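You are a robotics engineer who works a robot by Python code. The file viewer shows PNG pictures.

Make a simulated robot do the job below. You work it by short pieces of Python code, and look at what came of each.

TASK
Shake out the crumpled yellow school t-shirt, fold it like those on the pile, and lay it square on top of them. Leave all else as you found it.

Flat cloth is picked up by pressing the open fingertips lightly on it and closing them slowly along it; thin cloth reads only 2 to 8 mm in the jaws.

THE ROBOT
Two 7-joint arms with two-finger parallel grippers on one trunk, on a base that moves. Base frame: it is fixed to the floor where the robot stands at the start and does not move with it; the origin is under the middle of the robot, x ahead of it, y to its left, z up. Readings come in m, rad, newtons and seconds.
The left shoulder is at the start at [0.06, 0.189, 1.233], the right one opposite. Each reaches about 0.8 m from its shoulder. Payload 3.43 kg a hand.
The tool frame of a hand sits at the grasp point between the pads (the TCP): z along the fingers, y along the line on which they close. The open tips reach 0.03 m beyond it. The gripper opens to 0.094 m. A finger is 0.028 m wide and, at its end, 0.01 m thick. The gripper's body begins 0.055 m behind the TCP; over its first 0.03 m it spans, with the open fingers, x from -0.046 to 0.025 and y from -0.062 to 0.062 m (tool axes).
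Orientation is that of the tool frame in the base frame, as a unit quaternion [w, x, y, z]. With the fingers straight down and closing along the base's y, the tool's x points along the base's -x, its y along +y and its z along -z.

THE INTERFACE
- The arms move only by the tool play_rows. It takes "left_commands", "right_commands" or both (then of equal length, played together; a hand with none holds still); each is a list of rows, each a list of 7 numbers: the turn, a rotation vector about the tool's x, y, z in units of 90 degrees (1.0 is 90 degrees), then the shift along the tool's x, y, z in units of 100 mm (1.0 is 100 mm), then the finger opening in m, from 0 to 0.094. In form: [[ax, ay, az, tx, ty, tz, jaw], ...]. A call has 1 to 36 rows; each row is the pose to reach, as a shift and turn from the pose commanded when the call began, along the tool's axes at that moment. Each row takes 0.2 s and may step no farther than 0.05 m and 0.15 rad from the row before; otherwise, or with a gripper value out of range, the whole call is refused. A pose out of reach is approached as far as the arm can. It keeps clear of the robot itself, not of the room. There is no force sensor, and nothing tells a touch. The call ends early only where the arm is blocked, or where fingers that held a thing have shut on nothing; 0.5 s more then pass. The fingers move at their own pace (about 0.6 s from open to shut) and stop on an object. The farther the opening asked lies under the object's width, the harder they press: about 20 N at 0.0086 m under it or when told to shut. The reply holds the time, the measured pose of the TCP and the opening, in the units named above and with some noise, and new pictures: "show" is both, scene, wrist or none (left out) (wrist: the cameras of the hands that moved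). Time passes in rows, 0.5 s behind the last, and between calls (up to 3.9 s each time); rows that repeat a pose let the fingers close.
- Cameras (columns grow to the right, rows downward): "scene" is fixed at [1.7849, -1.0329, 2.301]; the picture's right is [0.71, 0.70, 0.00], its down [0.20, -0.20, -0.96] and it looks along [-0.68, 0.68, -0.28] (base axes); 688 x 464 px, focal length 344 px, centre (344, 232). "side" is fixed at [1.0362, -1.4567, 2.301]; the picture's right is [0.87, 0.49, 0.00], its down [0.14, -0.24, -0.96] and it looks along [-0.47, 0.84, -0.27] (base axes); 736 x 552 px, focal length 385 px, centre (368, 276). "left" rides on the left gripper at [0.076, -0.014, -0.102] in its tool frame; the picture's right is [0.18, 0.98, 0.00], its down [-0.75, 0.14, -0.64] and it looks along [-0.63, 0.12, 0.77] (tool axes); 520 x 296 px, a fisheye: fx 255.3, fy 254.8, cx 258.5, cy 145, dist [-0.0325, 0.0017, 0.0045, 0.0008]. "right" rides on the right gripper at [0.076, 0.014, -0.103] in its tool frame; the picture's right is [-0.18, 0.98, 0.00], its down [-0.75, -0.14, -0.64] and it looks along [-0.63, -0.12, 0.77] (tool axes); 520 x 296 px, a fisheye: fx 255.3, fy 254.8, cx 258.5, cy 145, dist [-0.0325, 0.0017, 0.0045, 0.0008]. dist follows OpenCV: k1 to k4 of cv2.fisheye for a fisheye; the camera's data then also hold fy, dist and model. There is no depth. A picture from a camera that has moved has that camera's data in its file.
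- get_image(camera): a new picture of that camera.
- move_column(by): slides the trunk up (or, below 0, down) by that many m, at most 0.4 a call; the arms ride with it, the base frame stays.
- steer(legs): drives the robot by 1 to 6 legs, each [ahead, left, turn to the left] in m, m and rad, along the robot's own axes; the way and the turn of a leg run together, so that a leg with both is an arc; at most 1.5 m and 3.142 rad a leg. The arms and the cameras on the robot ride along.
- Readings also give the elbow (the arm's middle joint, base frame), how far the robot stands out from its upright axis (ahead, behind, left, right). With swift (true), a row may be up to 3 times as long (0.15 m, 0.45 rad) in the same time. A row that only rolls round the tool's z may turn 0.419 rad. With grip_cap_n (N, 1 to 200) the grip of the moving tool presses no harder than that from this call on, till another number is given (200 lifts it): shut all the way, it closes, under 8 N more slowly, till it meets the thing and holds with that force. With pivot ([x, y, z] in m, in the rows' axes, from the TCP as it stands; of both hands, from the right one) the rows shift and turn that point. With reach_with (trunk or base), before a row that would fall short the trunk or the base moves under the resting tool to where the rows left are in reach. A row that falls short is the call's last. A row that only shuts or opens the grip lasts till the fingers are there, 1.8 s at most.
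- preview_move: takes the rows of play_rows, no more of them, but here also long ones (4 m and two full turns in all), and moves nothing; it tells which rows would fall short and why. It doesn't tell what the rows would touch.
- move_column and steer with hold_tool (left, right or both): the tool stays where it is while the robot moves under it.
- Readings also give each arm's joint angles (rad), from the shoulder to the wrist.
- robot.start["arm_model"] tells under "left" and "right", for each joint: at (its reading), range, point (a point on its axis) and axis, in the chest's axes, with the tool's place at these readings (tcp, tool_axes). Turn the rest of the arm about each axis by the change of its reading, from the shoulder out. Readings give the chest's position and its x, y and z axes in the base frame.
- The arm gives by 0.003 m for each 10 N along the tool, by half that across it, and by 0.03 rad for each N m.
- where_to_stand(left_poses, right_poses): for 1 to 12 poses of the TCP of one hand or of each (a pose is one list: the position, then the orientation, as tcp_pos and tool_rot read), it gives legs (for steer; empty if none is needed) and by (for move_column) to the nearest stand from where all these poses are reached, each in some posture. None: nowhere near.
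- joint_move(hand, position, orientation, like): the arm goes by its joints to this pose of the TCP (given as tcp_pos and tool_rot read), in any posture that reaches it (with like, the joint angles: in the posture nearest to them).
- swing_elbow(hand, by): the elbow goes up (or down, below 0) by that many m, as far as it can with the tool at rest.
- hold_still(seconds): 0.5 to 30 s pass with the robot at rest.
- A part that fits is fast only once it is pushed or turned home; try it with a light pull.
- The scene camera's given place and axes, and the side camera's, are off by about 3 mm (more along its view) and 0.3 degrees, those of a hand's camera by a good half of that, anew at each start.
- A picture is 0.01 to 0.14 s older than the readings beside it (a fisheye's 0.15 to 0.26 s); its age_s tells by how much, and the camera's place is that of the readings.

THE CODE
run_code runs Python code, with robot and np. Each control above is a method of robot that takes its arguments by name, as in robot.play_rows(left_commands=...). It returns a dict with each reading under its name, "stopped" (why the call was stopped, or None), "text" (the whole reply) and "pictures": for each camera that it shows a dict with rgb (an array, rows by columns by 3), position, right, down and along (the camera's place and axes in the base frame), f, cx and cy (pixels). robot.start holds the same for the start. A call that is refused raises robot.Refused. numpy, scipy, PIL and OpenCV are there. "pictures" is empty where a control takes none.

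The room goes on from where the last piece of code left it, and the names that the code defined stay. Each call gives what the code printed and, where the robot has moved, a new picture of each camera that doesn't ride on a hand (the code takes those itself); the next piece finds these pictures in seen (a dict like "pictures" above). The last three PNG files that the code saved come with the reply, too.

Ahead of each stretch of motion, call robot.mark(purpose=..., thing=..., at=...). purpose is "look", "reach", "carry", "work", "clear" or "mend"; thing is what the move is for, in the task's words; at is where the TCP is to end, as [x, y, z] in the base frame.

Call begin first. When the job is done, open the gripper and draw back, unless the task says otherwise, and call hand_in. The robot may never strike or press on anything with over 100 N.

Request:
begin()

```text
The code runs in /workdir/runs/start0.
t: 0.0
left_tcp_pos: [0.4039, 0.2039, 0.9625]
left_tool_rot: [0.001, 0.004, 1.0, 0.0]
left_width: 0.094
left_joint angles: [0.044, 0.581, 0.421, 1.881, 0.002, 0.253, -0.052]
left_elbow: [0.2991, 0.1989, 1.4211]
right_tcp_pos: [0.3339, -0.1059, 1.066]
right_tool_rot: [-0.002, 0.002, 1.0, 0.0]
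right_width: 0.094
right_joint angles: [-0.295, 0.164, 0.412, 2.138, 0.003, 0.431, 0.295]
right_elbow: [0.195, -0.1482, 1.5041]
trunk travel left (down, up): [-0.805, 0.185]
robot x, y, heading: [-0.0025, -0.0016, 0.002]
stands out: [0.45, 0.23, 0.27, 0.27]
chest position: [0.0017, 0.0005, 1.2322]
chest axes: [[1.0, 0.0, -0.0014], [0.0, 1.0, -0.0003], [0.0014, 0.0003, 1.0]]
at 0 s; pictures: scene, side
```

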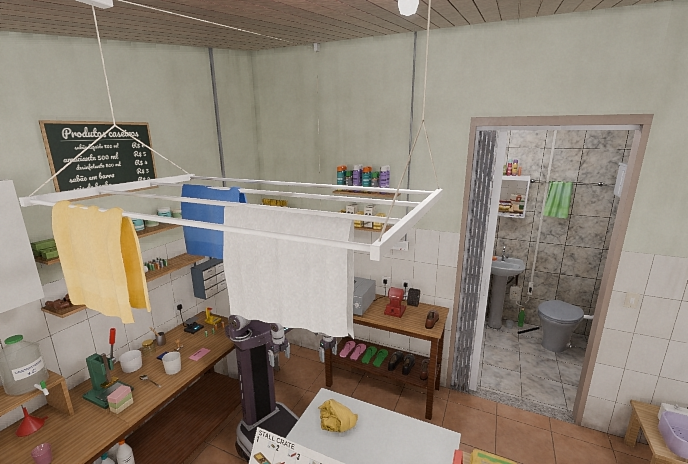

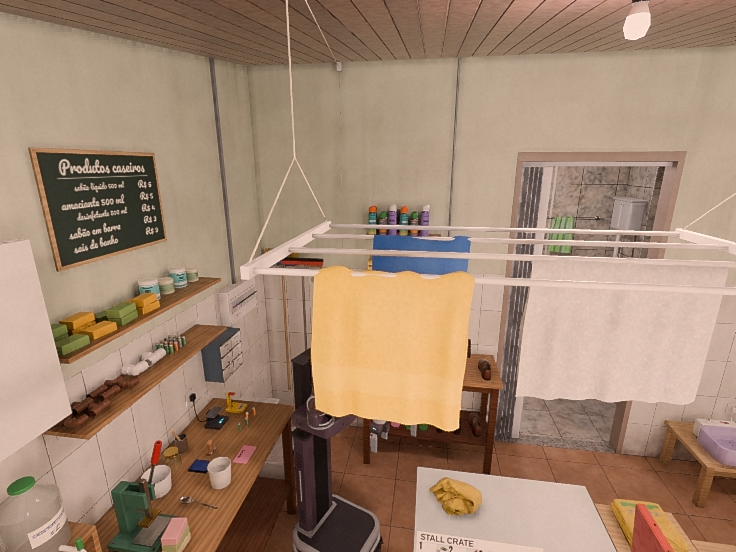

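```python
from PIL import Image
print(robot.start.keys())
print(robot.start['text'] if 'text' in robot.start else '')
print(robot.start['arm_model'])
P={}
for c in ['scene','side','left','right']:
    r=robot.get_image(camera=c)
    p=r['pictures'][c]; P[c]=p
    print(c,{k:v for k,v in p.items() if k!='rgb'})
def save(p,name,crop=None,s=2):
    im=Image.fromarray(p['rgb'] if isinstance(p,dict) else p)
    if crop: im=im.crop(crop)
    im=im.resize((int(im.width*s),int(im.height*s)),Image.LANCZOS); im.save(name)
save(P['left'],'l.png');save(P['right'],'r.png')
save(P['side'],'s.png',(380,420,736,552),4)
```

```text
dict_keys(['stopped', 'text', 't', 'left_tcp_pos', 'left_tool_rot', 'left_width', 'left_joint angles', 'left_elbow', 'right_tcp_pos', 'right_tool_rot', 'right_width', 'right_joint angles', 'right_elbow', 'trunk travel left (down, up)', 'robot x, y, heading', 'stands out', 'chest position', 'chest axes', 'pictures', 'arm_model'])
t: 0.0
left_tcp_pos: [0.4039, 0.2039, 0.9625]
left_tool_rot: [0.001, 0.004, 1.0, 0.0]
left_width: 0.094
left_joint angles: [0.044, 0.581, 0.421, 1.881, 0.002, 0.253, -0.052]
left_elbow: [0.2991, 0.1989, 1.4211]
right_tcp_pos: [0.3339, -0.1059, 1.066]
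right_tool_rot: [-0.002, 0.002, 1.0, 0.0]
right_width: 0.094
right_joint angles: [-0.295, 0.164, 0.412, 2.138, 0.003, 0.431, 0.295]
right_elbow: [0.195, -0.1482, 1.5041]
trunk travel left (down, up): [-0.805, 0.185]
robot x, y, heading: [-0.0025, -0.0016, 0.002]
stands out: [0.45, 0.23, 0.27, 0.27]
chest position: [0.0017, 0.0005, 1.2322]
chest axes: [[1.0, 0.0, -0.0014], [0.0, 1.0, -0.0003], [0.0014, 0.0003, 1.0]]
{'left': {'at': [0.04328, 0.58137, 0.42115, 1.88234, 0.00122, 0.2529, -0.05271], 'range': [[-2.25147, 2.25147], [-0.31416, 2.70526], [-0.45379, 1.65806], [0.03491, 2.56563], [-2.86234, 2.86234], [-2.00713, 0.95993], [-3.00197, 3.00197]], 'point': [[0.0584, 0.1885, -0.0995], [0.0582, 0.1885, 0.0005], [0.1451, 0.1922, 0.1333], [0.2974, 0.1988, 0.1898], [0.353, 0.2012, 0.1149], [0.3999, 0.2033, -0.0629], [0.4003, 0.2033, -0.1329]], 'axis': [[-0.0014, -0.0003, 1.0], [-0.0433, 0.9991, 0.0002], [-0.0433, 0.9991, 0.0002], [-0.0433, 0.9991, 0.0002], [-0.2551, -0.0113, 0.9669], [-0.0445, 0.999, -0.0001], [-0.0053, -0.0001, 1.0]], 'slides': [False, False, False, False, False, False, False], 'tcp': [0.401, 0.2033, -0.2679], 'tool_axes': [[-1.0, 0.0081, -0.0053], [0.0081, 1.0, 0.0002], [0.0053, 0.0001, -1.0]]}, 'right': {'at': [-0.29426, 0.16389, 0.41137, 2.13855, 0.00262, 0.4304, 0.29548], 'range': [[-2.25147, 2.25147], [-0.31416, 2.70526], [-0.45379, 1.65806], [0.03491, 2.56563], [-2.86234, 2.86234], [-2.00713, 0.95993], [-3.00197, 3.00197]], 'point': [[0.0584, -0.1892, -0.0996], [0.0582, -0.1892, 0.0004], [0.0828, -0.1817, 0.1571], [0.1931, -0.1483, 0.2716], [0.2578, -0.1287, 0.2073], [0.3311, -0.1065, 0.0401], [0.331, -0.1064, -0.0299]], 'axis': [[0.0014, 0.0003, -1.0], [-0.2901, 0.957, -0.0001], [-0.2901, 0.957, -0.0001], [-0.2901, 0.957, -0.0001], [0.3983, 0.1206, -0.9093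], [-0.2877, 0.9577, 0.001], [-0.0014, 0.0006, -1.0]], 'slides': [False, False, False, False, False, False, False], 'tcp': [0.3308, -0.1064, -0.1649], 'tool_axes': [[-1.0, 0.0037, 0.0014], [0.0037, 1.0, 0.0006], [-0.0014, 0.0006, -1.0]]}}
scene {'position': array([ 1.7849, -1.0329,  2.301 ]), 'right': array([0.7094, 0.7048, 0.    ]), 'down': array([ 0.1986, -0.1998, -0.9595]), 'along': array([-0.6763,  0.6806, -0.2817]), 'f': 344.3, 'cx': 344.0, 'cy': 232.0, 'age_s': 0.024}
side {'position': array([ 1.0362, -1.4567,  2.301 ]), 'right': array([0.8698, 0.4934, 0.    ]), 'down': array([ 0.1352, -0.2383, -0.9617]), 'along': array([-0.4745,  0.8365, -0.274 ]), 'f': 384.7, 'cx': 368.0, 'cy': 276.0, 'age_s': 0.027}
left {'position': array([0.3277, 0.1904, 1.0651]), 'right': array([-1.765e-01,  9.843e-01,  1.000e-04]), 'down': array([0.7532, 0.135 , 0.6437]), 'along': array([ 0.6335,  0.1139, -0.7653]), 'f': 255.3, 'cx': 258.5, 'cy': 145.0, 'fy': 254.8, 'dist': array([-0.0325,  0.0017,  0.0045,  0.0008]), 'model': 'fisheye', 'age_s': 0.185}
right {'position': array([ 0.2569, -0.091 ,  1.1687]), 'right': array([ 1.872e-01,  9.823e-01, -2.000e-04]), 'down': array([ 0.7562, -0.1439,  0.6382]), 'along': array([ 0.627 , -0.1196, -0.7698]), 'f': 255.3, 'cx': 258.5, 'cy': 145.0, 'fy': 254.8, 'dist': array([-0.0325,  0.0017,  0.0045,  0.0008]), 'model': 'fisheye', 'age_s': 0.212}
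at 0 s; pictures: l.png, r.png, s.png
```

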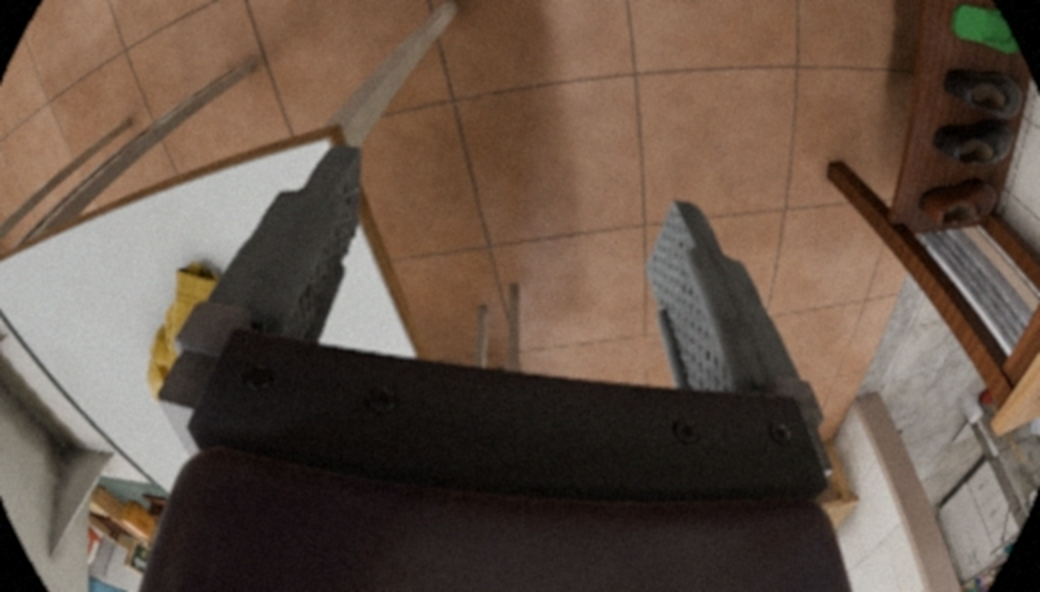

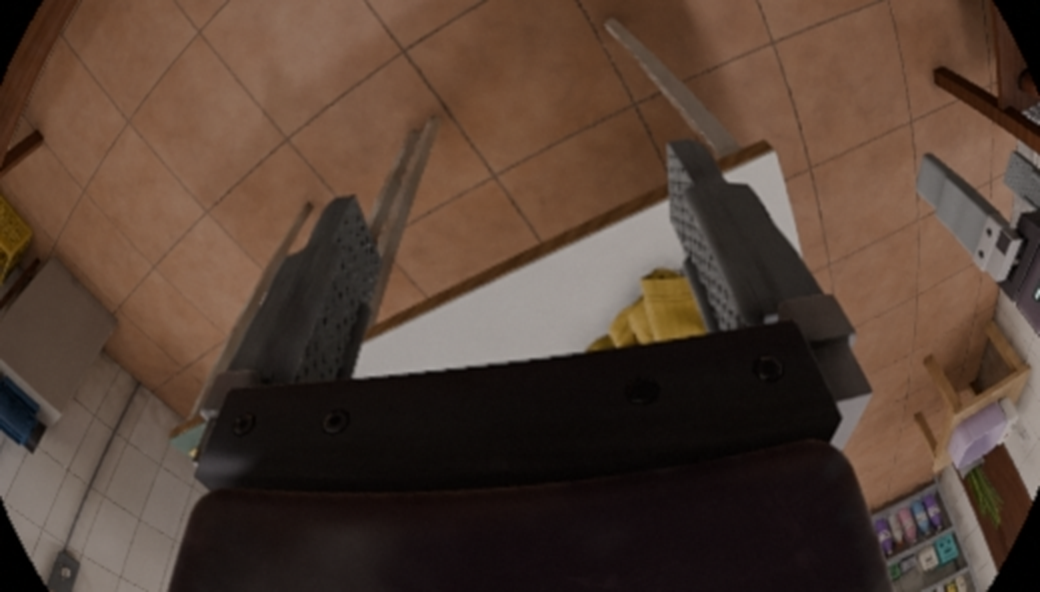

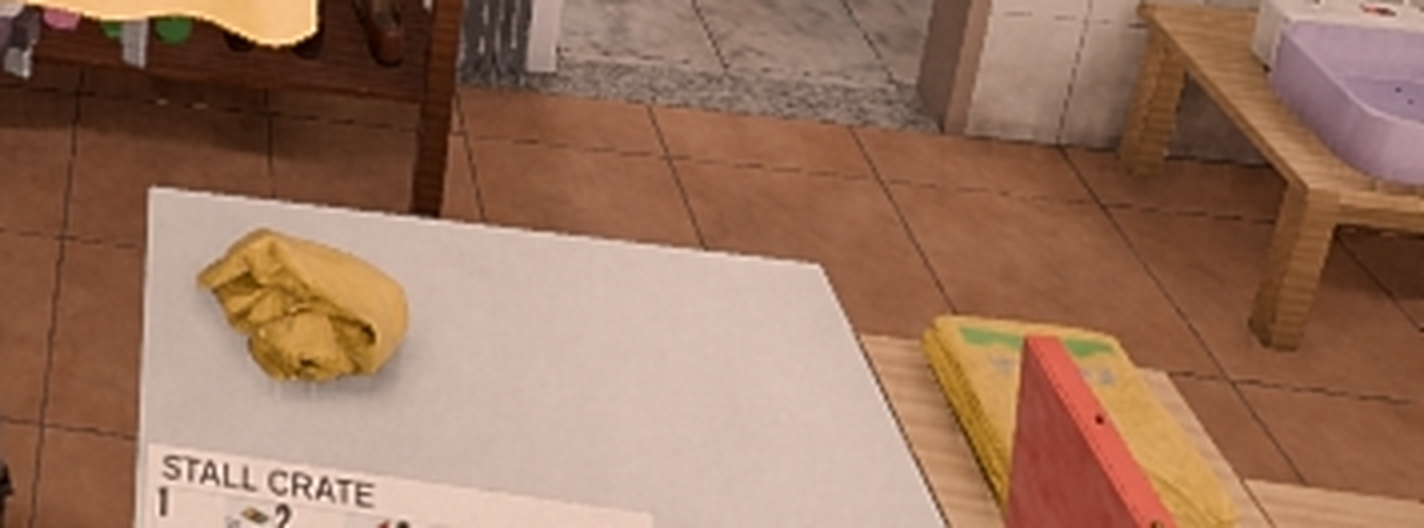

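```python
save(P['scene'],'a.png',(200,300,560,464),4)
save(P['scene'],'b.png',None,2)
save(P['side'],'c.png',None,2)
```

```text
at 0 s; pictures: a.png, b.png, c.png
```

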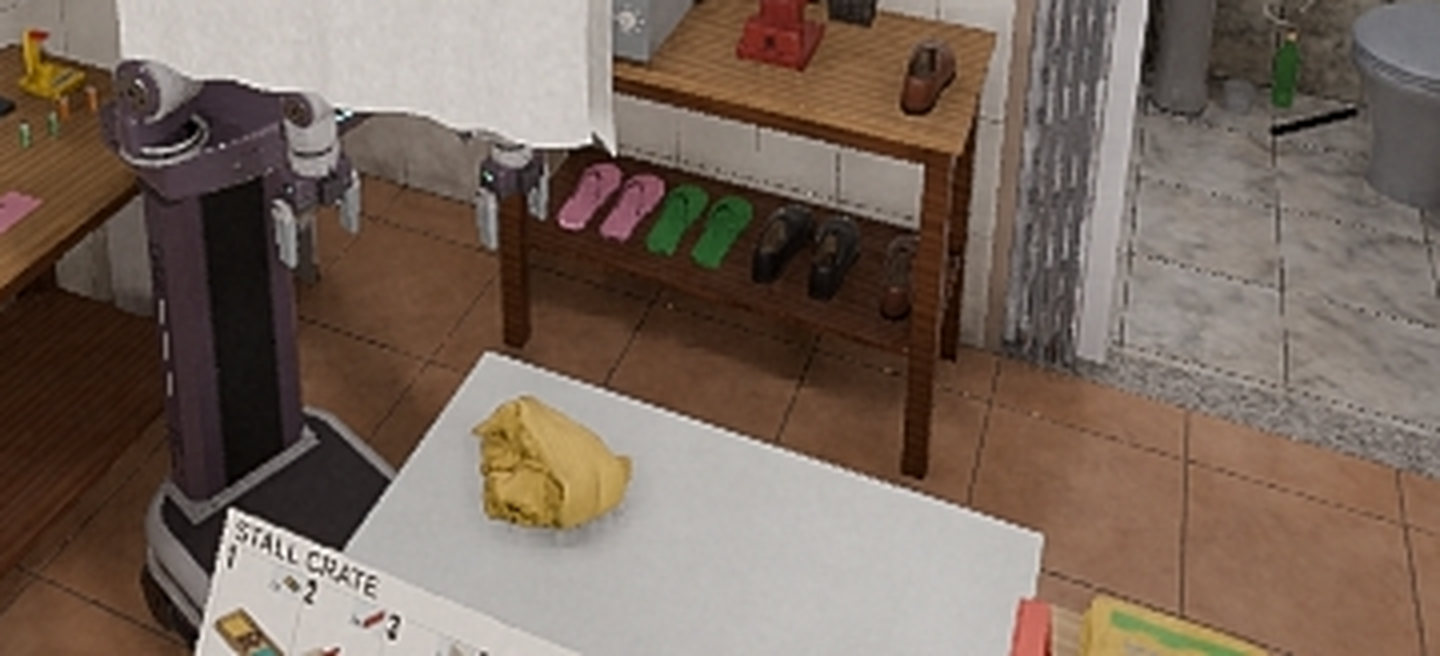

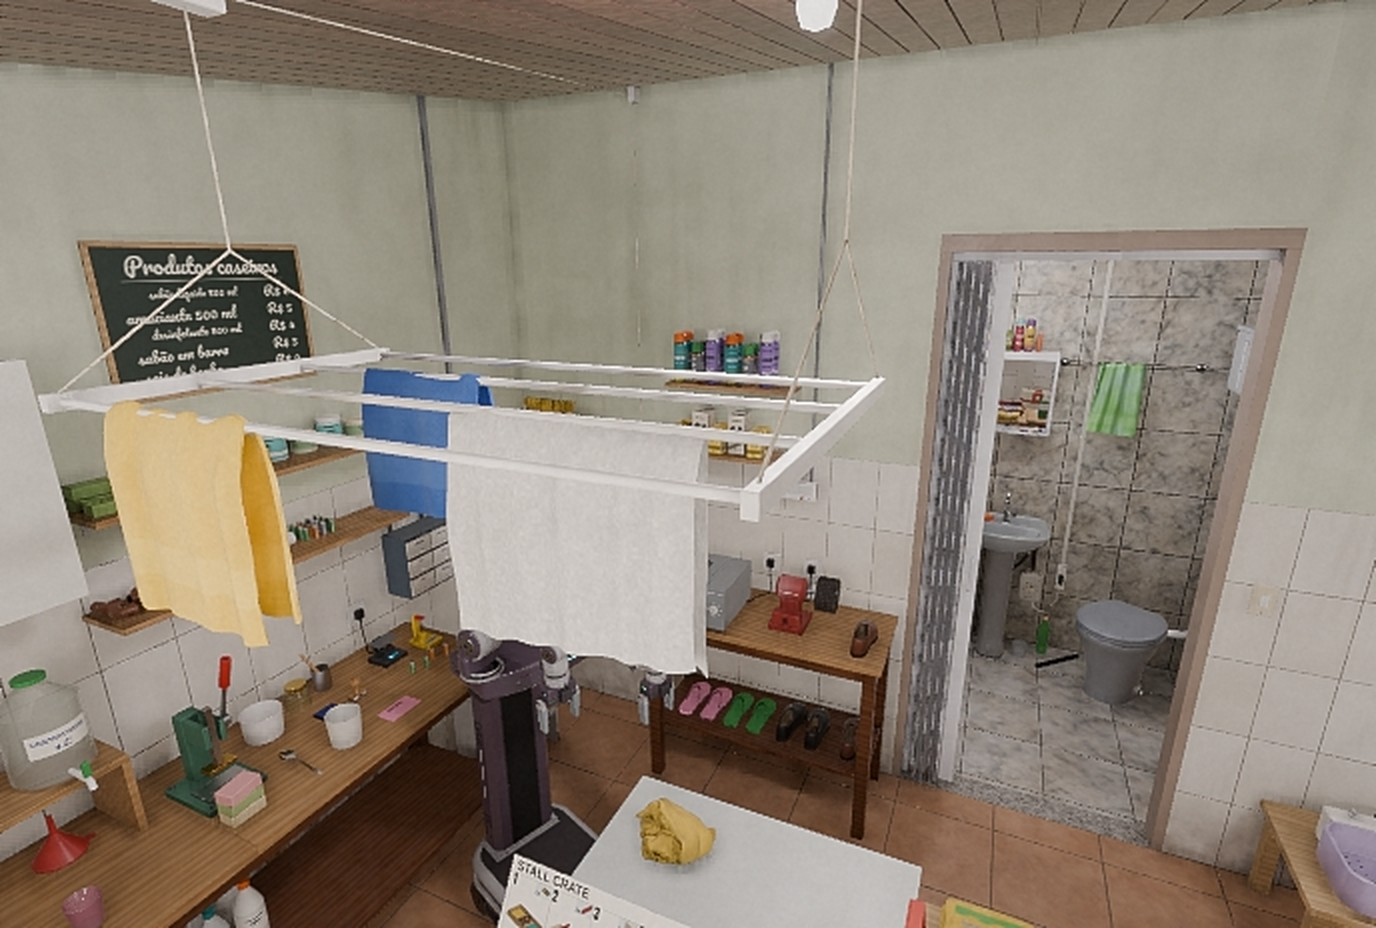

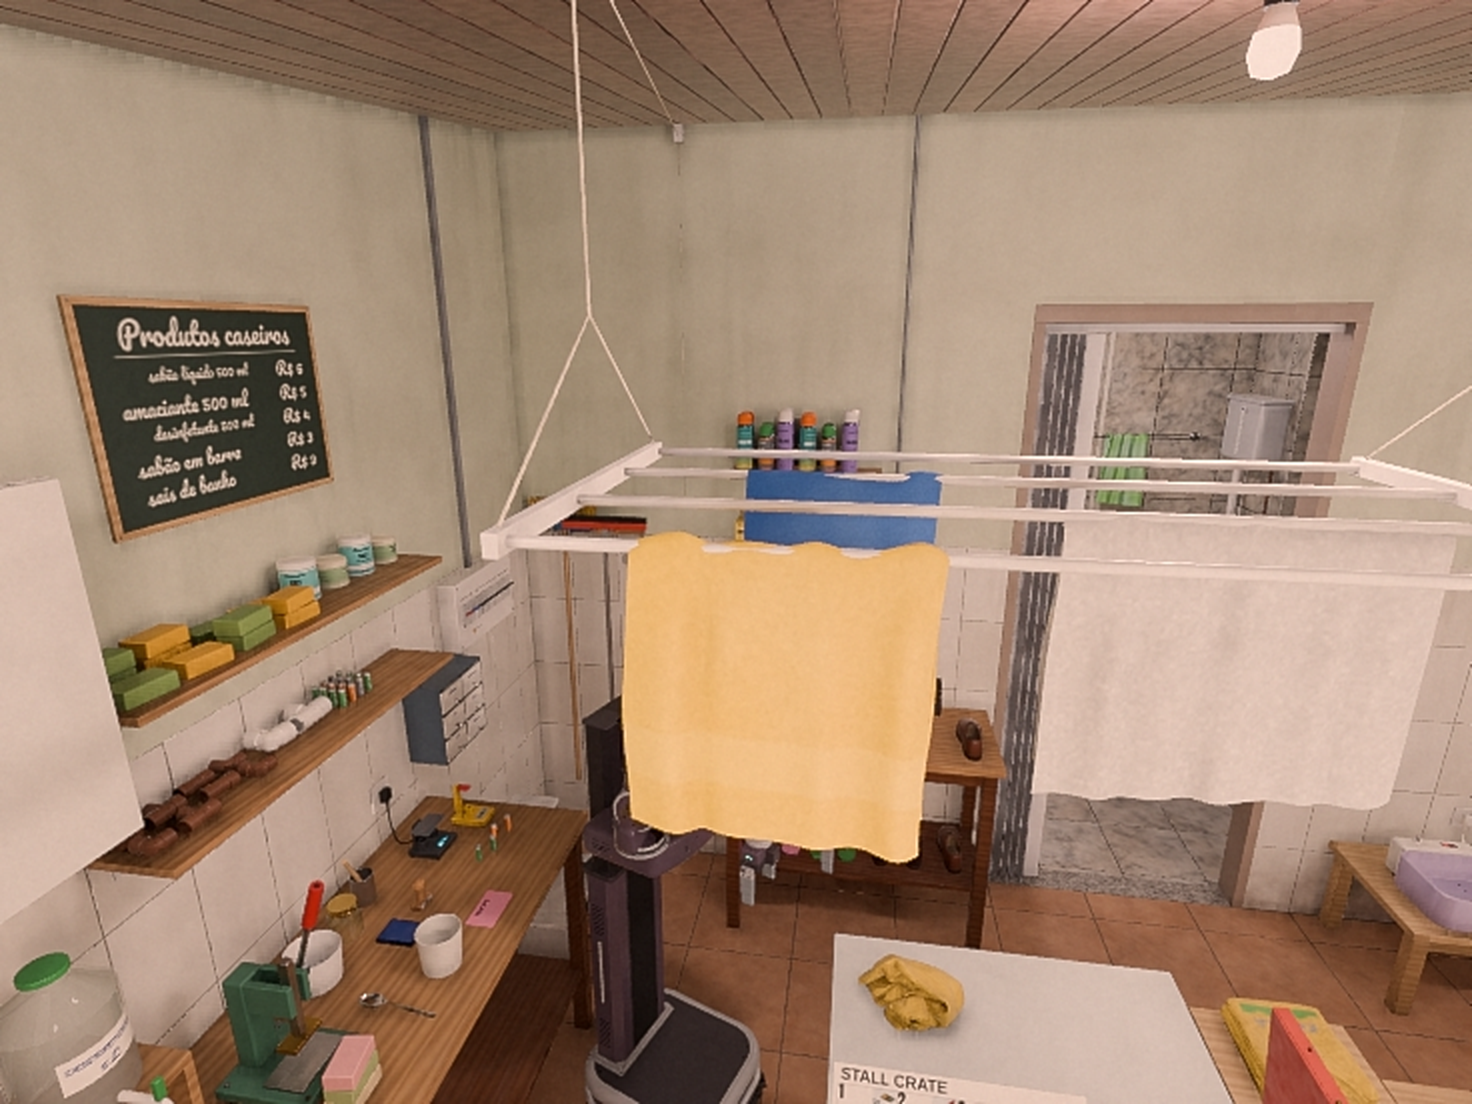

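```python
import cv2
from scipy.spatial.transform import Rotation as Rot
np.set_printoptions(precision=4,suppress=True,linewidth=150)
def ray(p,u,v):
    if p.get('model')=='fisheye':
        x=(u-p['cx'])/p['f']; y=(v-p['cy'])/p['fy']; td=np.hypot(x,y); t=td; k=p['dist']
        for _ in range(20):
            t=td/(1+k[0]*t**2+k[1]*t**4+k[2]*t**6+k[3]*t**8)
        s=np.sin(t)/max(td,1e-9); d=np.array([x*s,y*s,np.cos(t)])
    else:
        d=np.array([(u-p['cx'])/p['f'],(v-p['cy'])/p['f'],1.])
    w=d[0]*np.array(p['right'])+d[1]*np.array(p['down'])+d[2]*np.array(p['along'])
    return np.array(p['position']),w/np.linalg.norm(w)
def proj(p,X):
    X=np.asarray(X,float); D=X-np.array(p['position'])
    x=D@np.array(p['right']);y=D@np.array(p['down']);z=D@np.array(p['along'])
    if p.get('model')=='fisheye':
        r=np.hypot(x,y); t=np.arctan2(r,z);k=p['dist']
        td=t*(1+k[0]*t**2+k[1]*t**4+k[2]*t**6+k[3]*t**8); s=td/np.maximum(r,1e-9)
        return np.stack([p['cx']+p['f']*x*s,p['cy']+p['fy']*y*s],-1)
    z=np.where(z>1e-3,z,1e-3)
    return np.stack([p['cx']+p['f']*x/z,p['cy']+p['f']*y/z],-1)
def onz(p,u,v,z):
    o,d=ray(p,u,v); return o+d*(z-o[2])/d[2]
def tri(*obs):
    A=np.zeros((3,3));b=np.zeros(3);R=[]
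    for p,u,v in obs:
        o,d=ray(p,u,v);M=np.eye(3)-np.outer(d,d);A+=M;b+=M@o;R.append((o,M))
    X=np.linalg.solve(A,b); return X,[round(float(np.linalg.norm(M@(X-o))),4) for o,M in R]
S,D=P['scene'],P['side']
print('c1',tri((S,321.4,387.6),(D,417.1,466.3)))
print('c2',tri((S,460.4,433.3),(D,584.6,485.6)))
print('shirt top',tri((S,331,399),(D,446,477)))
print('pile corner',tri((S,473,449),(D,614,499)))
print('sign corner',tri((S,257,427),(D,417,531)))
print('rack',tri((S,22,201),(D,245,272)),tri((S,192,176),(D,329,222)),tri((S,441,189),(D,681,230)))
print('white towel bottom',tri((S,354,337),(D,696,402)),tri((S,230,313),(D,516,396)))
print('yellow towel bottom',tri((S,131,322),(D,458,430)))
print('left fingers',proj(S,[0.4039,0.2039,0.9625]))
```

```text
c1 (array([0.4353, 0.1275, 0.7785]), [0.0022, 0.0022])
c2 (array([1.206 , 0.4161, 0.781 ]), [0.0017, 0.0017])
shirt top (array([0.6174, 0.0397, 0.8666]), [0.0027, 0.0027])
pile corner (array([1.3162, 0.311 , 0.8488]), [0.0021, 0.0021])
sign corner (array([ 0.662 , -0.4441,  1.0549]), [0.0008, 0.0008])
rack (array([ 0.5262, -0.9961,  2.1212]), [0.0013, 0.0013]) (array([ 0.329 , -0.4598,  2.127 ]), [0.005, 0.005]) (array([ 1.2683, -0.1011,  2.1325]), [0.0017, 0.0017])
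white towel bottom (array([ 1.289 , -0.4995,  1.8227]), [0.0002, 0.0002]) (array([ 0.9532, -0.6478,  1.813 ]), [0.0002, 0.0002])
yellow towel bottom (array([ 0.8878, -0.8709,  1.8511]), [0.0006, 0.0006])
left fingers [326.7298 354.0139]
at 0 s; pictures: none, as the robot has not moved
```

```python
def ortho(p,z,xr,yr,res=0.002,grid=0.1,ang=0.,org=(0,0)):
    # image up = +a axis (x turned by ang), left = +b axis
    a=np.arange(xr[1],xr[0],-res); b=np.arange(yr[1],yr[0],-res)
    A,B=np.meshgrid(a,b,indexing='ij'); c,s=np.cos(ang),np.sin(ang)
    X=np.stack([org[0]+c*A-s*B,org[1]+s*A+c*B,np.full_like(A,z)],-1)
    uv=proj(p,X).astype(np.float32)
    im=cv2.remap(p['rgb'],uv[...,0],uv[...,1],cv2.INTER_CUBIC)
    im=np.ascontiguousarray(im)
    if grid:
        ov=im.copy()
        for g in np.arange(np.ceil(xr[0]/grid),xr[1]/grid):
            r=int(round((xr[1]-g*grid)/res)); cv2.line(ov,(0,r),(im.shape[1],r),(0,120,255),1)
        for g in np.arange(np.ceil(yr[0]/grid),yr[1]/grid):
            q=int(round((yr[1]-g*grid)/res)); cv2.line(ov,(q,0),(q,im.shape[0]),(0,120,255),1)
        im=cv2.addWeighted(ov,0.4,im,0.6,0)
        for g in np.arange(np.ceil(xr[0]/grid),xr[1]/grid):
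            r=int(round((xr[1]-g*grid)/res)); cv2.putText(im,'%.2f'%(g*grid),(2,r-2),0,0.4,(255,0,0),1)
        for g in np.arange(np.ceil(yr[0]/grid),yr[1]/grid):
            q=int(round((yr[1]-g*grid)/res)); cv2.putText(im,'%.2f'%(g*grid),(q+2,12),0,0.4,(255,0,0),1)
    return im
ims=[ortho(P[c],0.78,(0,2.0),(-1.2,0.8),0.003,0.2) for c in ['scene','side','left','right']]
Image.fromarray(np.vstack([np.hstack(ims[:2]),np.hstack(ims[2:])])).save('a.png')
save(P['left']['rgb'][::-1,::-1][:200,320:],'l.png',None,5)
save(P['right']['rgb'][::-1,::-1][:200,320:],'r.png',None,5)
```

```text
at 0 s; pictures: a.png, l.png, r.png
```

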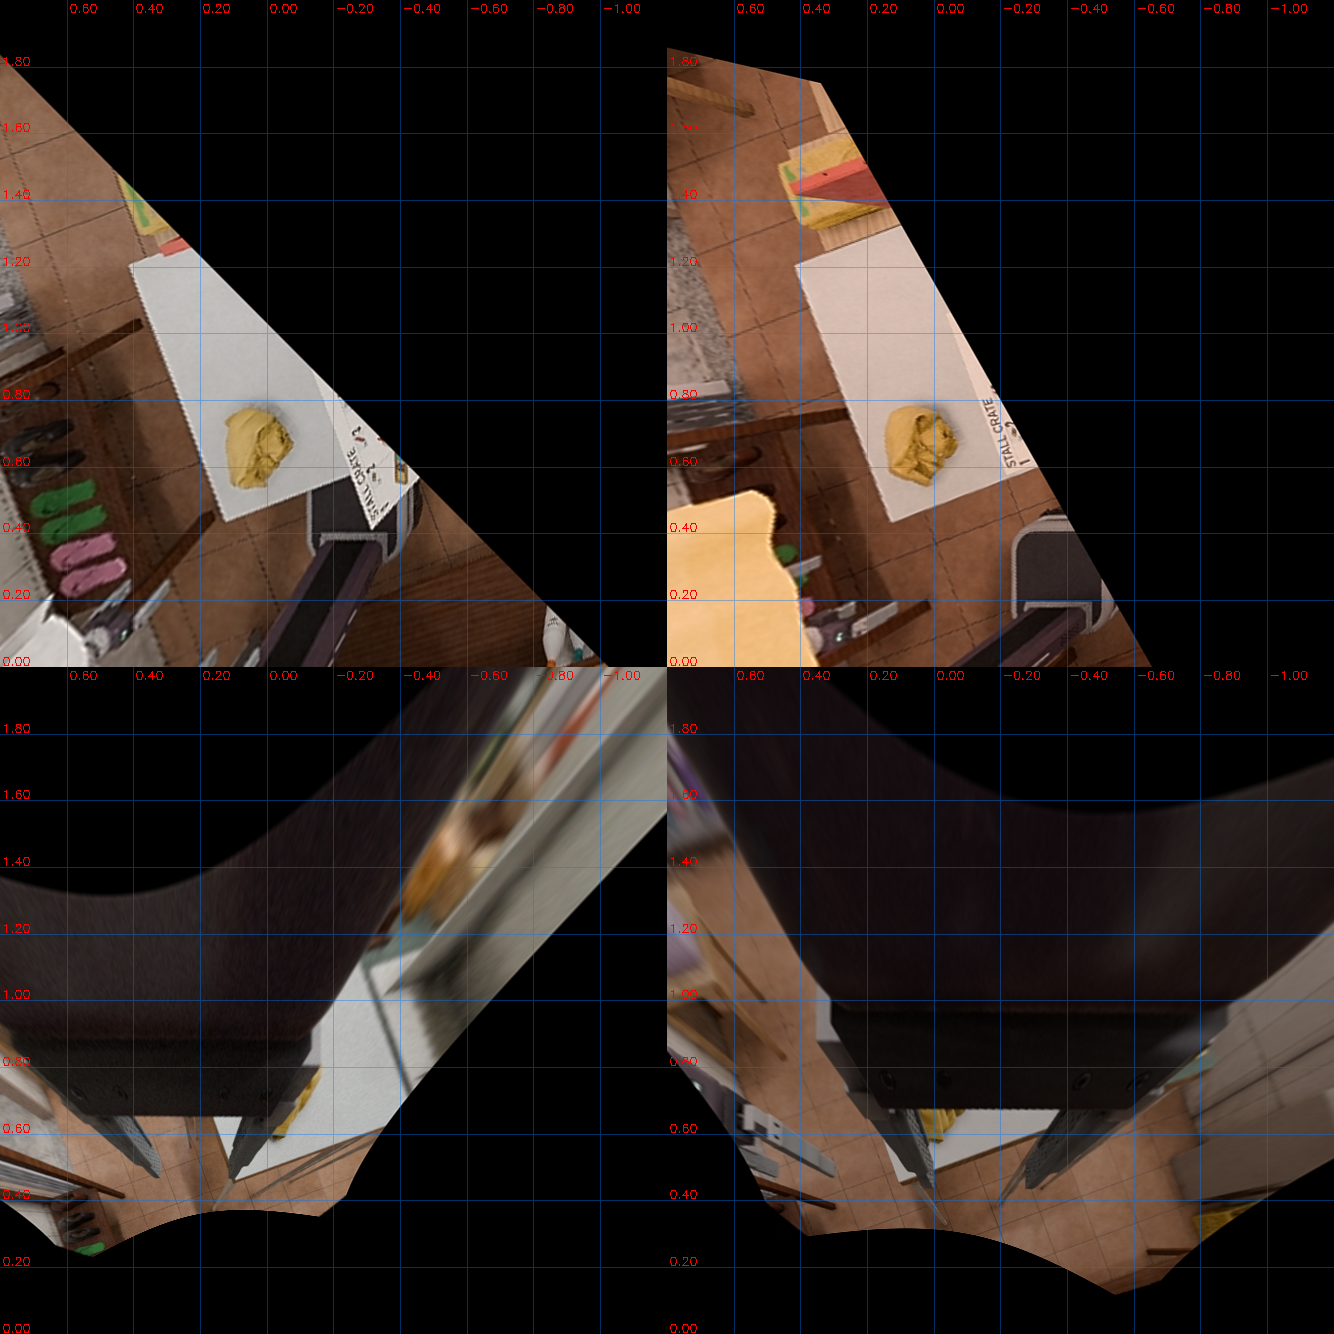

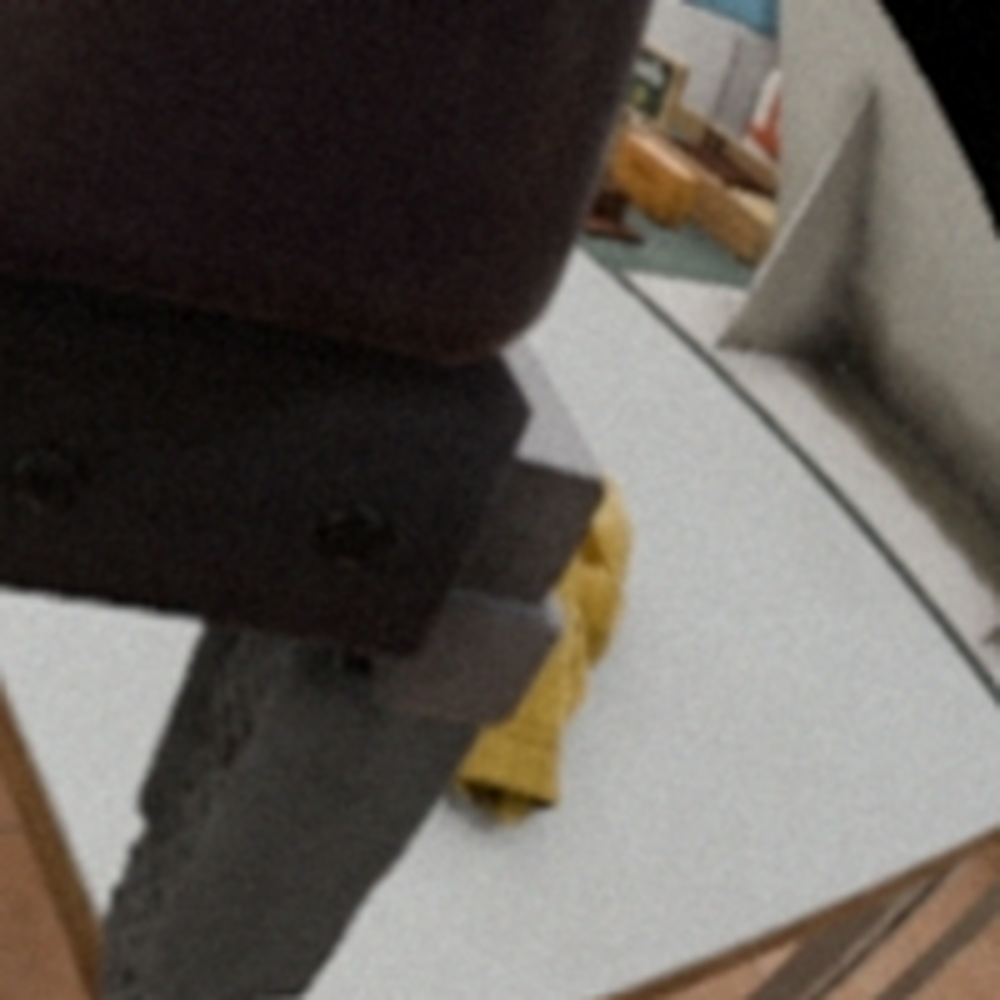

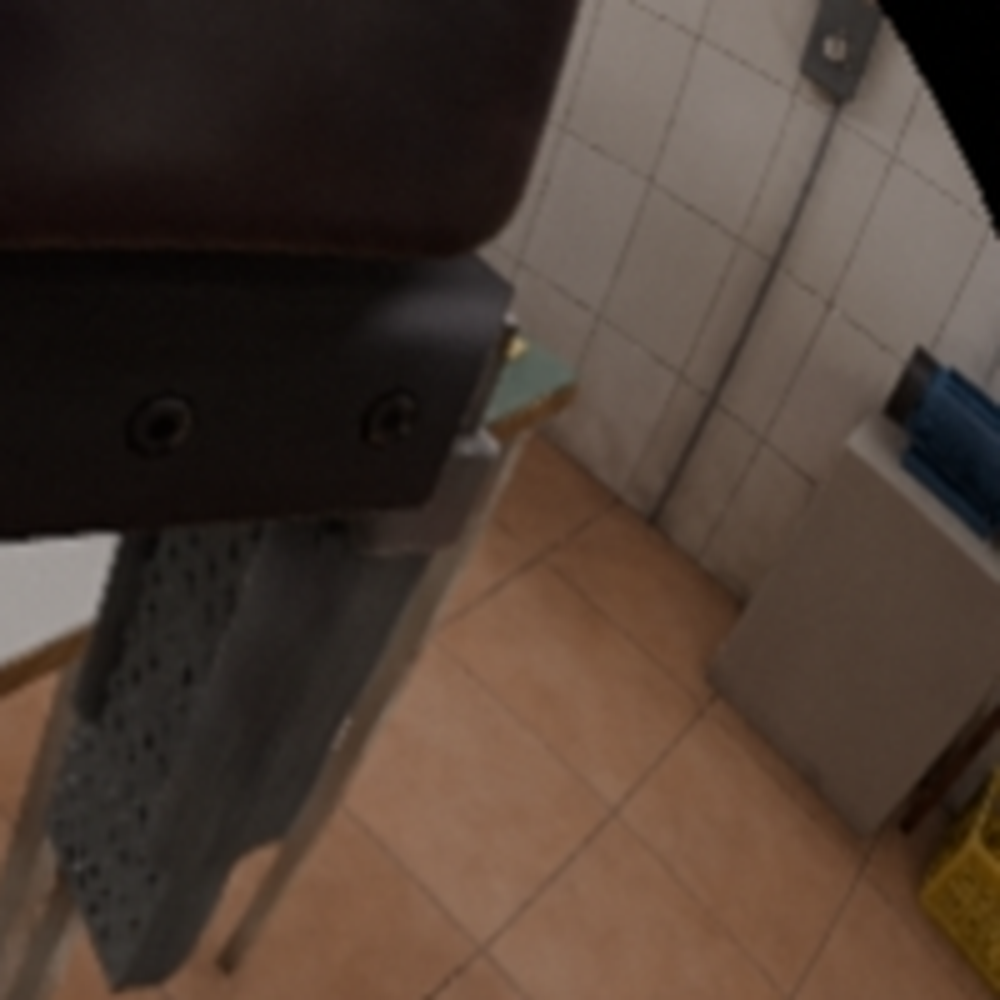

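```python
ANG=np.arctan2(0.4161-0.1275,1.206-0.4353)-np.pi/2; ORG=np.array([0.4353,0.1275]); ZT=0.78
RT=Rot.from_euler('z',ANG).as_matrix()
def T2W(p): p=np.asarray(p,float); return p@RT.T+np.array([*ORG,0])
def W2T(p): p=np.asarray(p,float); return (p-np.array([*ORG,0]))@RT
print(np.degrees(ANG))
print('bench legs',W2T(onz(S,428.7,418.5,0)),W2T(onz(S,329,386,0)),W2T(onz(D,487,472,0)),W2T(onz(D,366,463,0)))
print('bench top corner',W2T(tri((S,441,338),(D,503,387))[0]))
print('door',W2T(onz(S,452,390,0)),W2T(onz(S,578,423,0)))
print('stool leg',W2T(onz(D,699,507,0)),W2T(onz(S,631,446,0)))
print('workbench corner',W2T(onz(D,291,513,0)),W2T(onz(D,293,406,0.9)))
print('robot',W2T([0,0,0]))
print('col top',[ (z,proj(D,[-0.12,0,z])) for z in (1.3,1.4,1.5)])
ims=[ortho(P[c],0.0,(-1.6,0.6),(-1.2,1.8),0.004,0.2,ANG,ORG) for c in ['scene','side','left','right']]
Image.fromarray(np.vstack([np.hstack(ims[:2]),np.hstack(ims[2:])])).save('a.png')
ims=[ortho(P[c],0.18,(-0.5,0.6),(-0.5,0.5),0.002,0.1) for c in ['scene','side']]
Image.fromarray(np.hstack(ims)).save('b.png')
ims=[ortho(P[c],0.78,(-0.1,0.7),(-0.1,1.3),0.0015,0.1,ANG,ORG) for c in ['side','left']]
Image.fromarray(np.vstack(ims)).save('c.png')
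```

```text
-69.47084502396844
bench legs [-0.8421  0.5479  0.    ] [-0.8411 -0.3813  0.    ] [-0.8974  0.5385  0.    ] [-0.8424 -0.4125  0.    ]
bench top corner [-0.8715  0.5841  0.7678]
door [-1.2627  0.6799  0.    ] [-1.2997  1.6743  0.    ]
stool leg [-0.7984  1.9652  0.    ] [-1.2119  2.0026  0.    ]
workbench corner [-0.3018 -0.8484  0.    ] [-0.2417 -0.7624  0.9   ]
robot [-0.0332 -0.4524  0.    ]
col top [(1.3, array([313.9294, 362.5372])), (1.4, array([313.1938, 345.345 ])), (1.5, array([312.4379, 327.6785]))]
at 0 s; pictures: a.png, b.png, c.png
```

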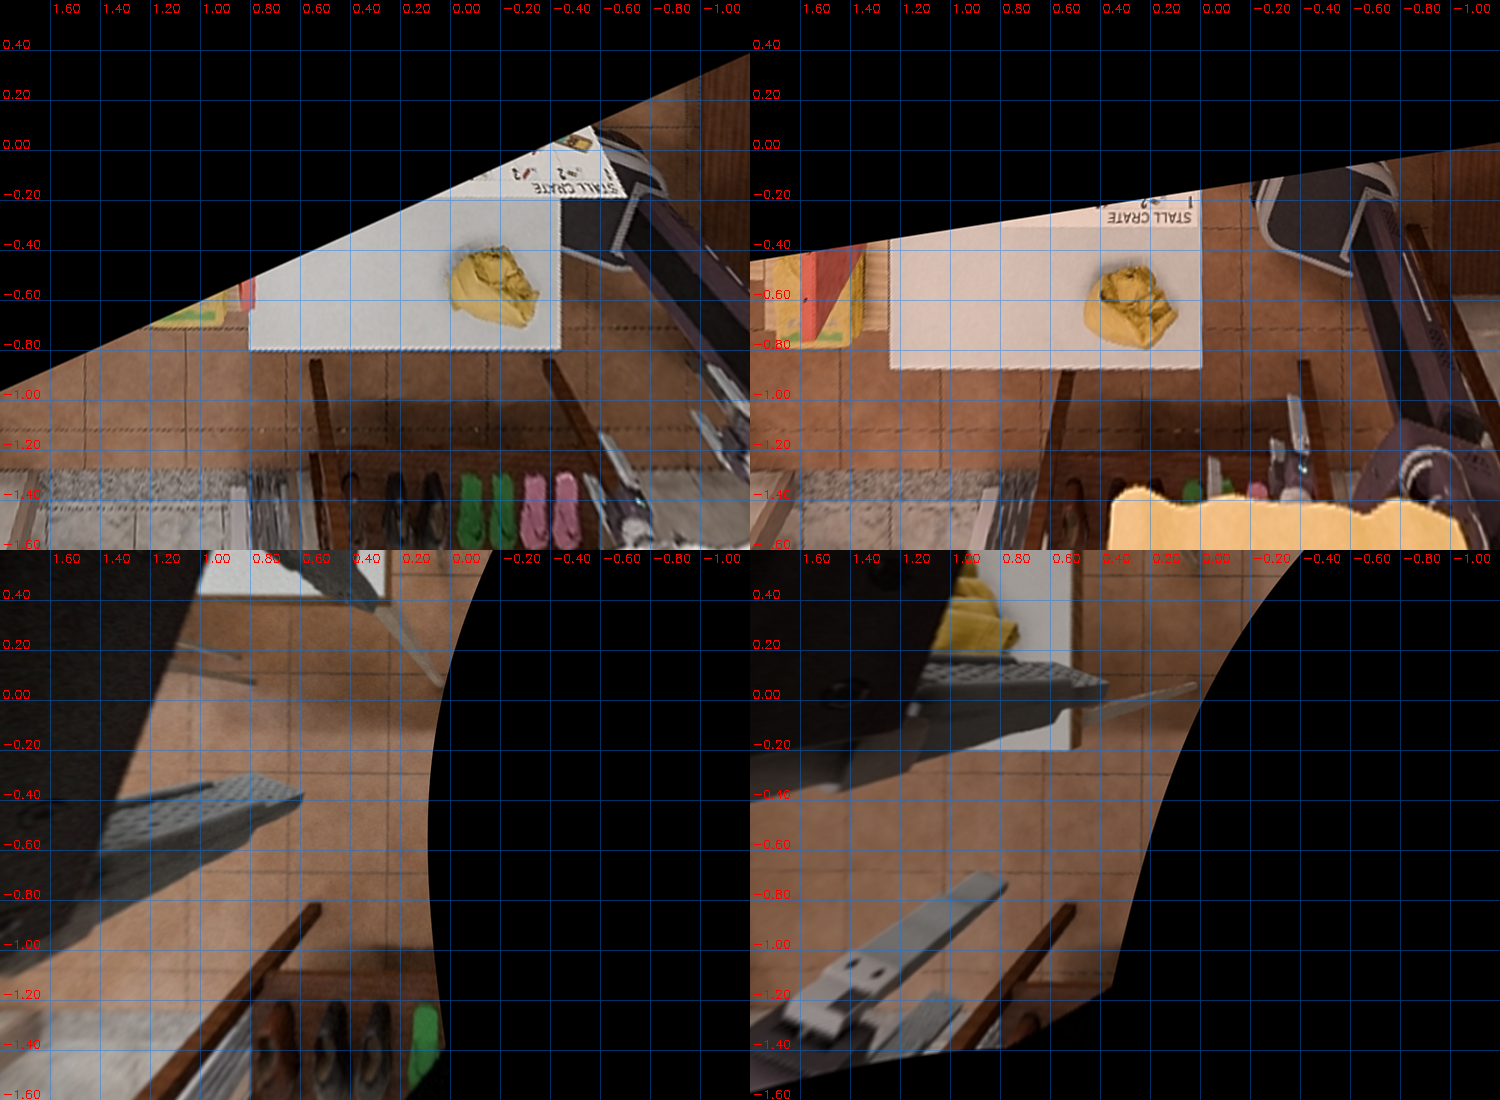

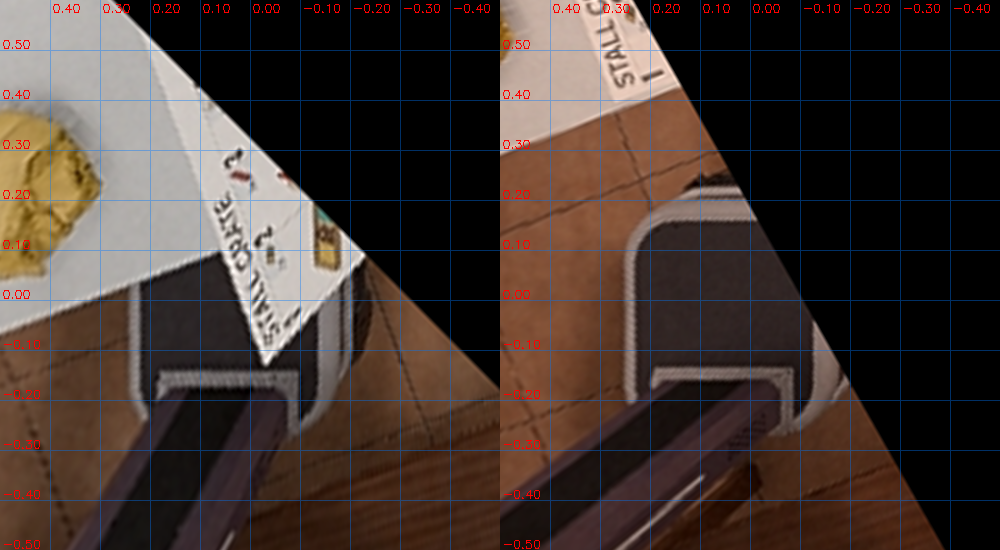

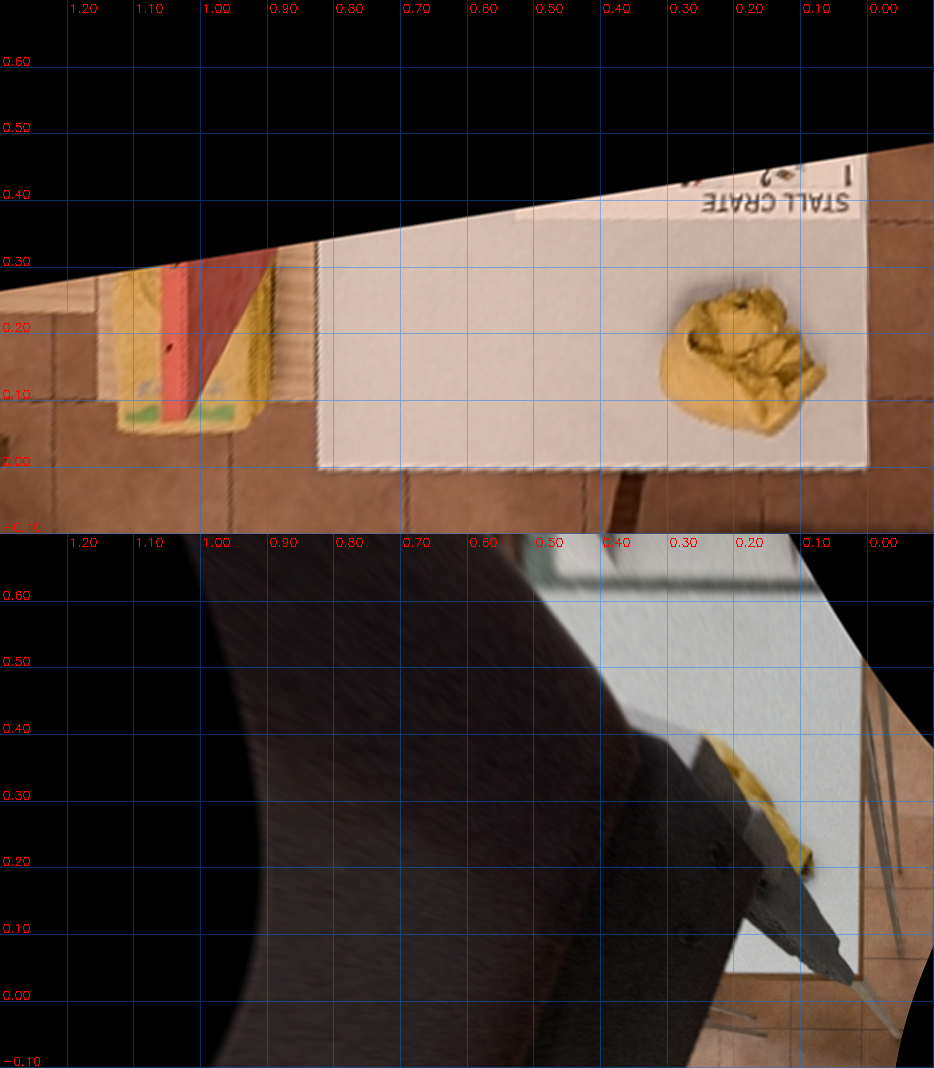

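```python
L,Rr=P['left'],P['right']
def zoom(p,u,v,h=20,s=12):
    im=Image.fromarray(p['rgb']).crop((u-h,v-h,u+h,v+h)).resize((2*h*s,2*h*s),Image.BICUBIC); return np.array(im)
Image.fromarray(np.vstack([np.hstack([zoom(L,167,68),zoom(Rr,387,75),zoom(S,321,388)]),np.hstack([zoom(D,417,466),zoom(S,460,433),zoom(D,585,486)])])).save('a.png')
```

```text
at 0 s; pictures: a.png
```

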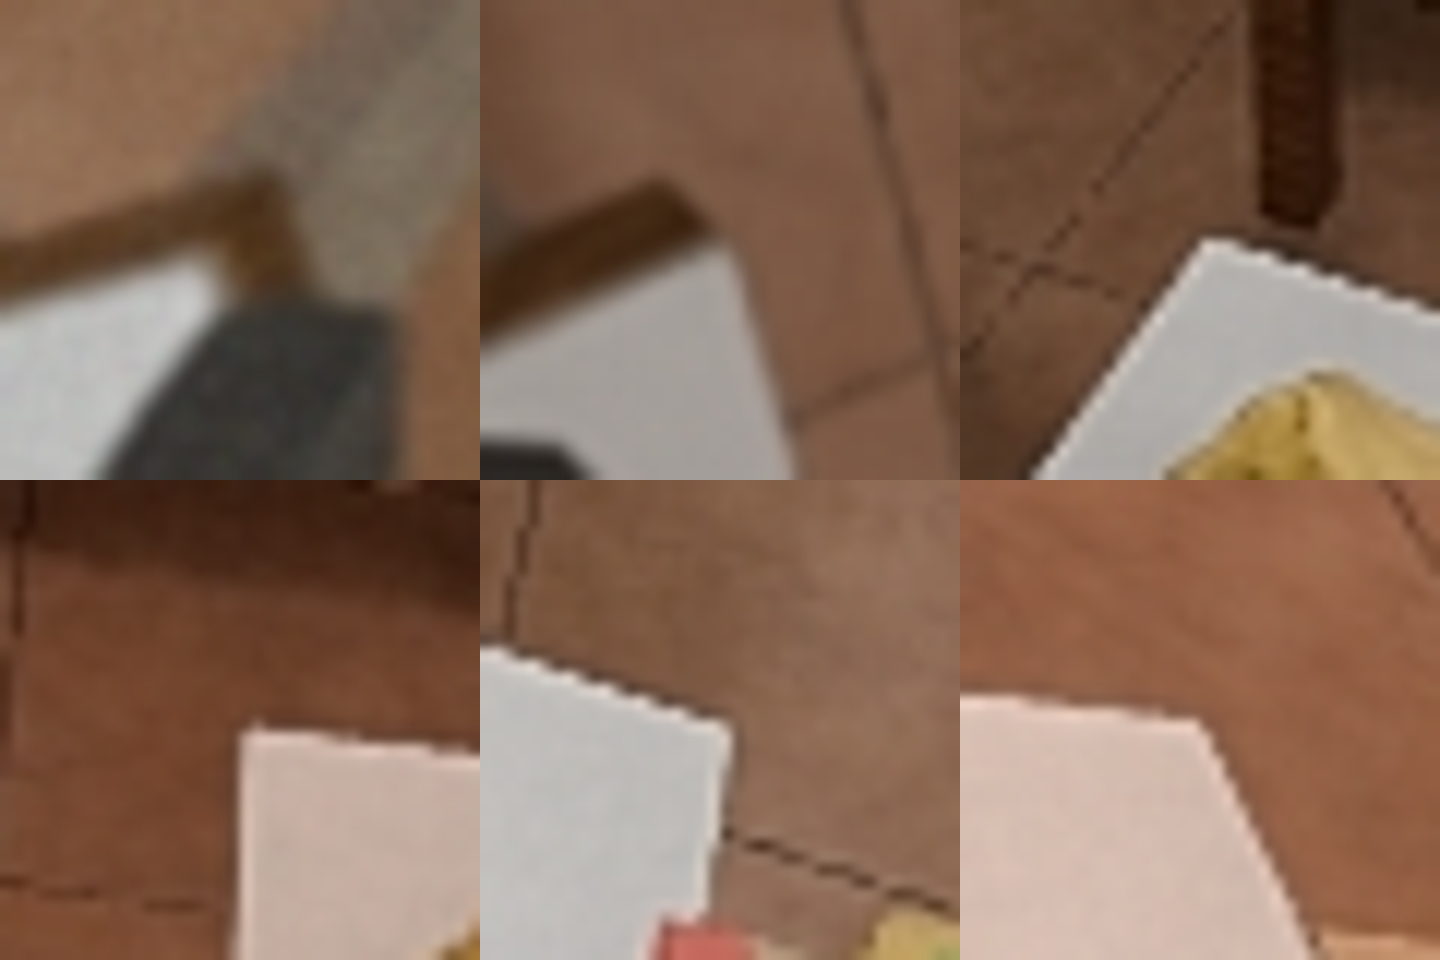

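```python
oL=(L,147+205/12-.5,48+248/12-.5); oR=(Rr,367+248/12-.5,55+238/12-.5)
oS=(S,301+246/12-.5,368+237/12-.5); oD=(D,397+243/12-.5,446+247/12-.5)
print(tri(oL,oR)); print(tri(oL,oR,oS,oD)); print(tri(oL,oS),tri(oL,oD),tri(oR,oS),tri(oR,oD))
X=tri(oL,oR)[0]
print(proj(S,X),oS[1:],proj(D,X),oD[1:])
for z in (0.80,0.805,0.81):
    print(z,onz(*oS,z),onz(*oD,z),onz(S,440+255/12-.5,413+247/12-.5,z),onz(D,565+240/12-.5,466+240/12-.5,z))
AM=robot.start['arm_model']
def fk(h,q,full=False):
    m=AM[h]; Rm=np.eye(3); t=np.zeros(3); pts=[]
    for i in range(7):
        p=np.array(m['point'][i]); a=np.array(m['axis'][i]); a=a/np.linalg.norm(a)
        pts.append(Rm@p+t)
        Ri=Rot.from_rotvec(a*(q[i]-m['at'][i])).as_matrix()
        t=t+Rm@(p-Ri@p); Rm=Rm@Ri
    pos=Rm@np.array(m['tcp'])+t; Rt=Rm@np.array(m['tool_axes']).T
    return (pos,Rt,np.array(pts)) if full else (pos,Rt)
print(fk('left',robot.start['left_joint angles'],True))
```

```text
(array([0.4512, 0.0991, 0.7937]), [0.003, 0.003])
(array([0.4479, 0.1025, 0.8017]), [0.0027, 0.0074, 0.0079, 0.0067])
(array([0.4526, 0.1042, 0.8026]), [0.0035, 0.0035]) (array([0.4454, 0.1022, 0.808 ]), [0.0027, 0.0027]) (array([0.4499, 0.105 , 0.795 ]), [0.0063, 0.0063]) (array([0.4429, 0.0948, 0.8087]), [0.0037, 0.0037])
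[319.6621 388.8282] (321.0, 387.25) [417.9907 469.0645] (416.75, 466.0833333333333)
0.8 [0.4524 0.1089 0.8   ] [0.4402 0.1086 0.8   ] [1.2149 0.3983 0.8   ] [1.203  0.3956 0.8   ]
0.805 [0.4569 0.1051 0.805 ] [0.4422 0.1034 0.805 ] [1.2168 0.3935 0.805 ] [1.2024 0.3894 0.805 ]
0.81 [0.4613 0.1013 0.81  ] [0.4442 0.0982 0.81  ] [1.2187 0.3887 0.81  ] [1.2019 0.3832 0.81  ]
(array([ 0.4017,  0.2035, -0.2676]), array([[-1.    ,  0.0059,  0.0071],
       [ 0.0059,  1.    , -0.    ],
       [-0.0071,  0.0001, -1.    ]]), array([[ 0.0584,  0.1885, -0.0995],
       [ 0.0582,  0.1885,  0.0005],
       [ 0.145 ,  0.1923,  0.1333],
       [ 0.2973,  0.199 ,  0.1899],
       [ 0.3531,  0.2014,  0.1151],
       [ 0.4003,  0.2036, -0.0626],
       [ 0.4008,  0.2036, -0.1326]]))
at 0 s; pictures: none, as the robot has not moved
```

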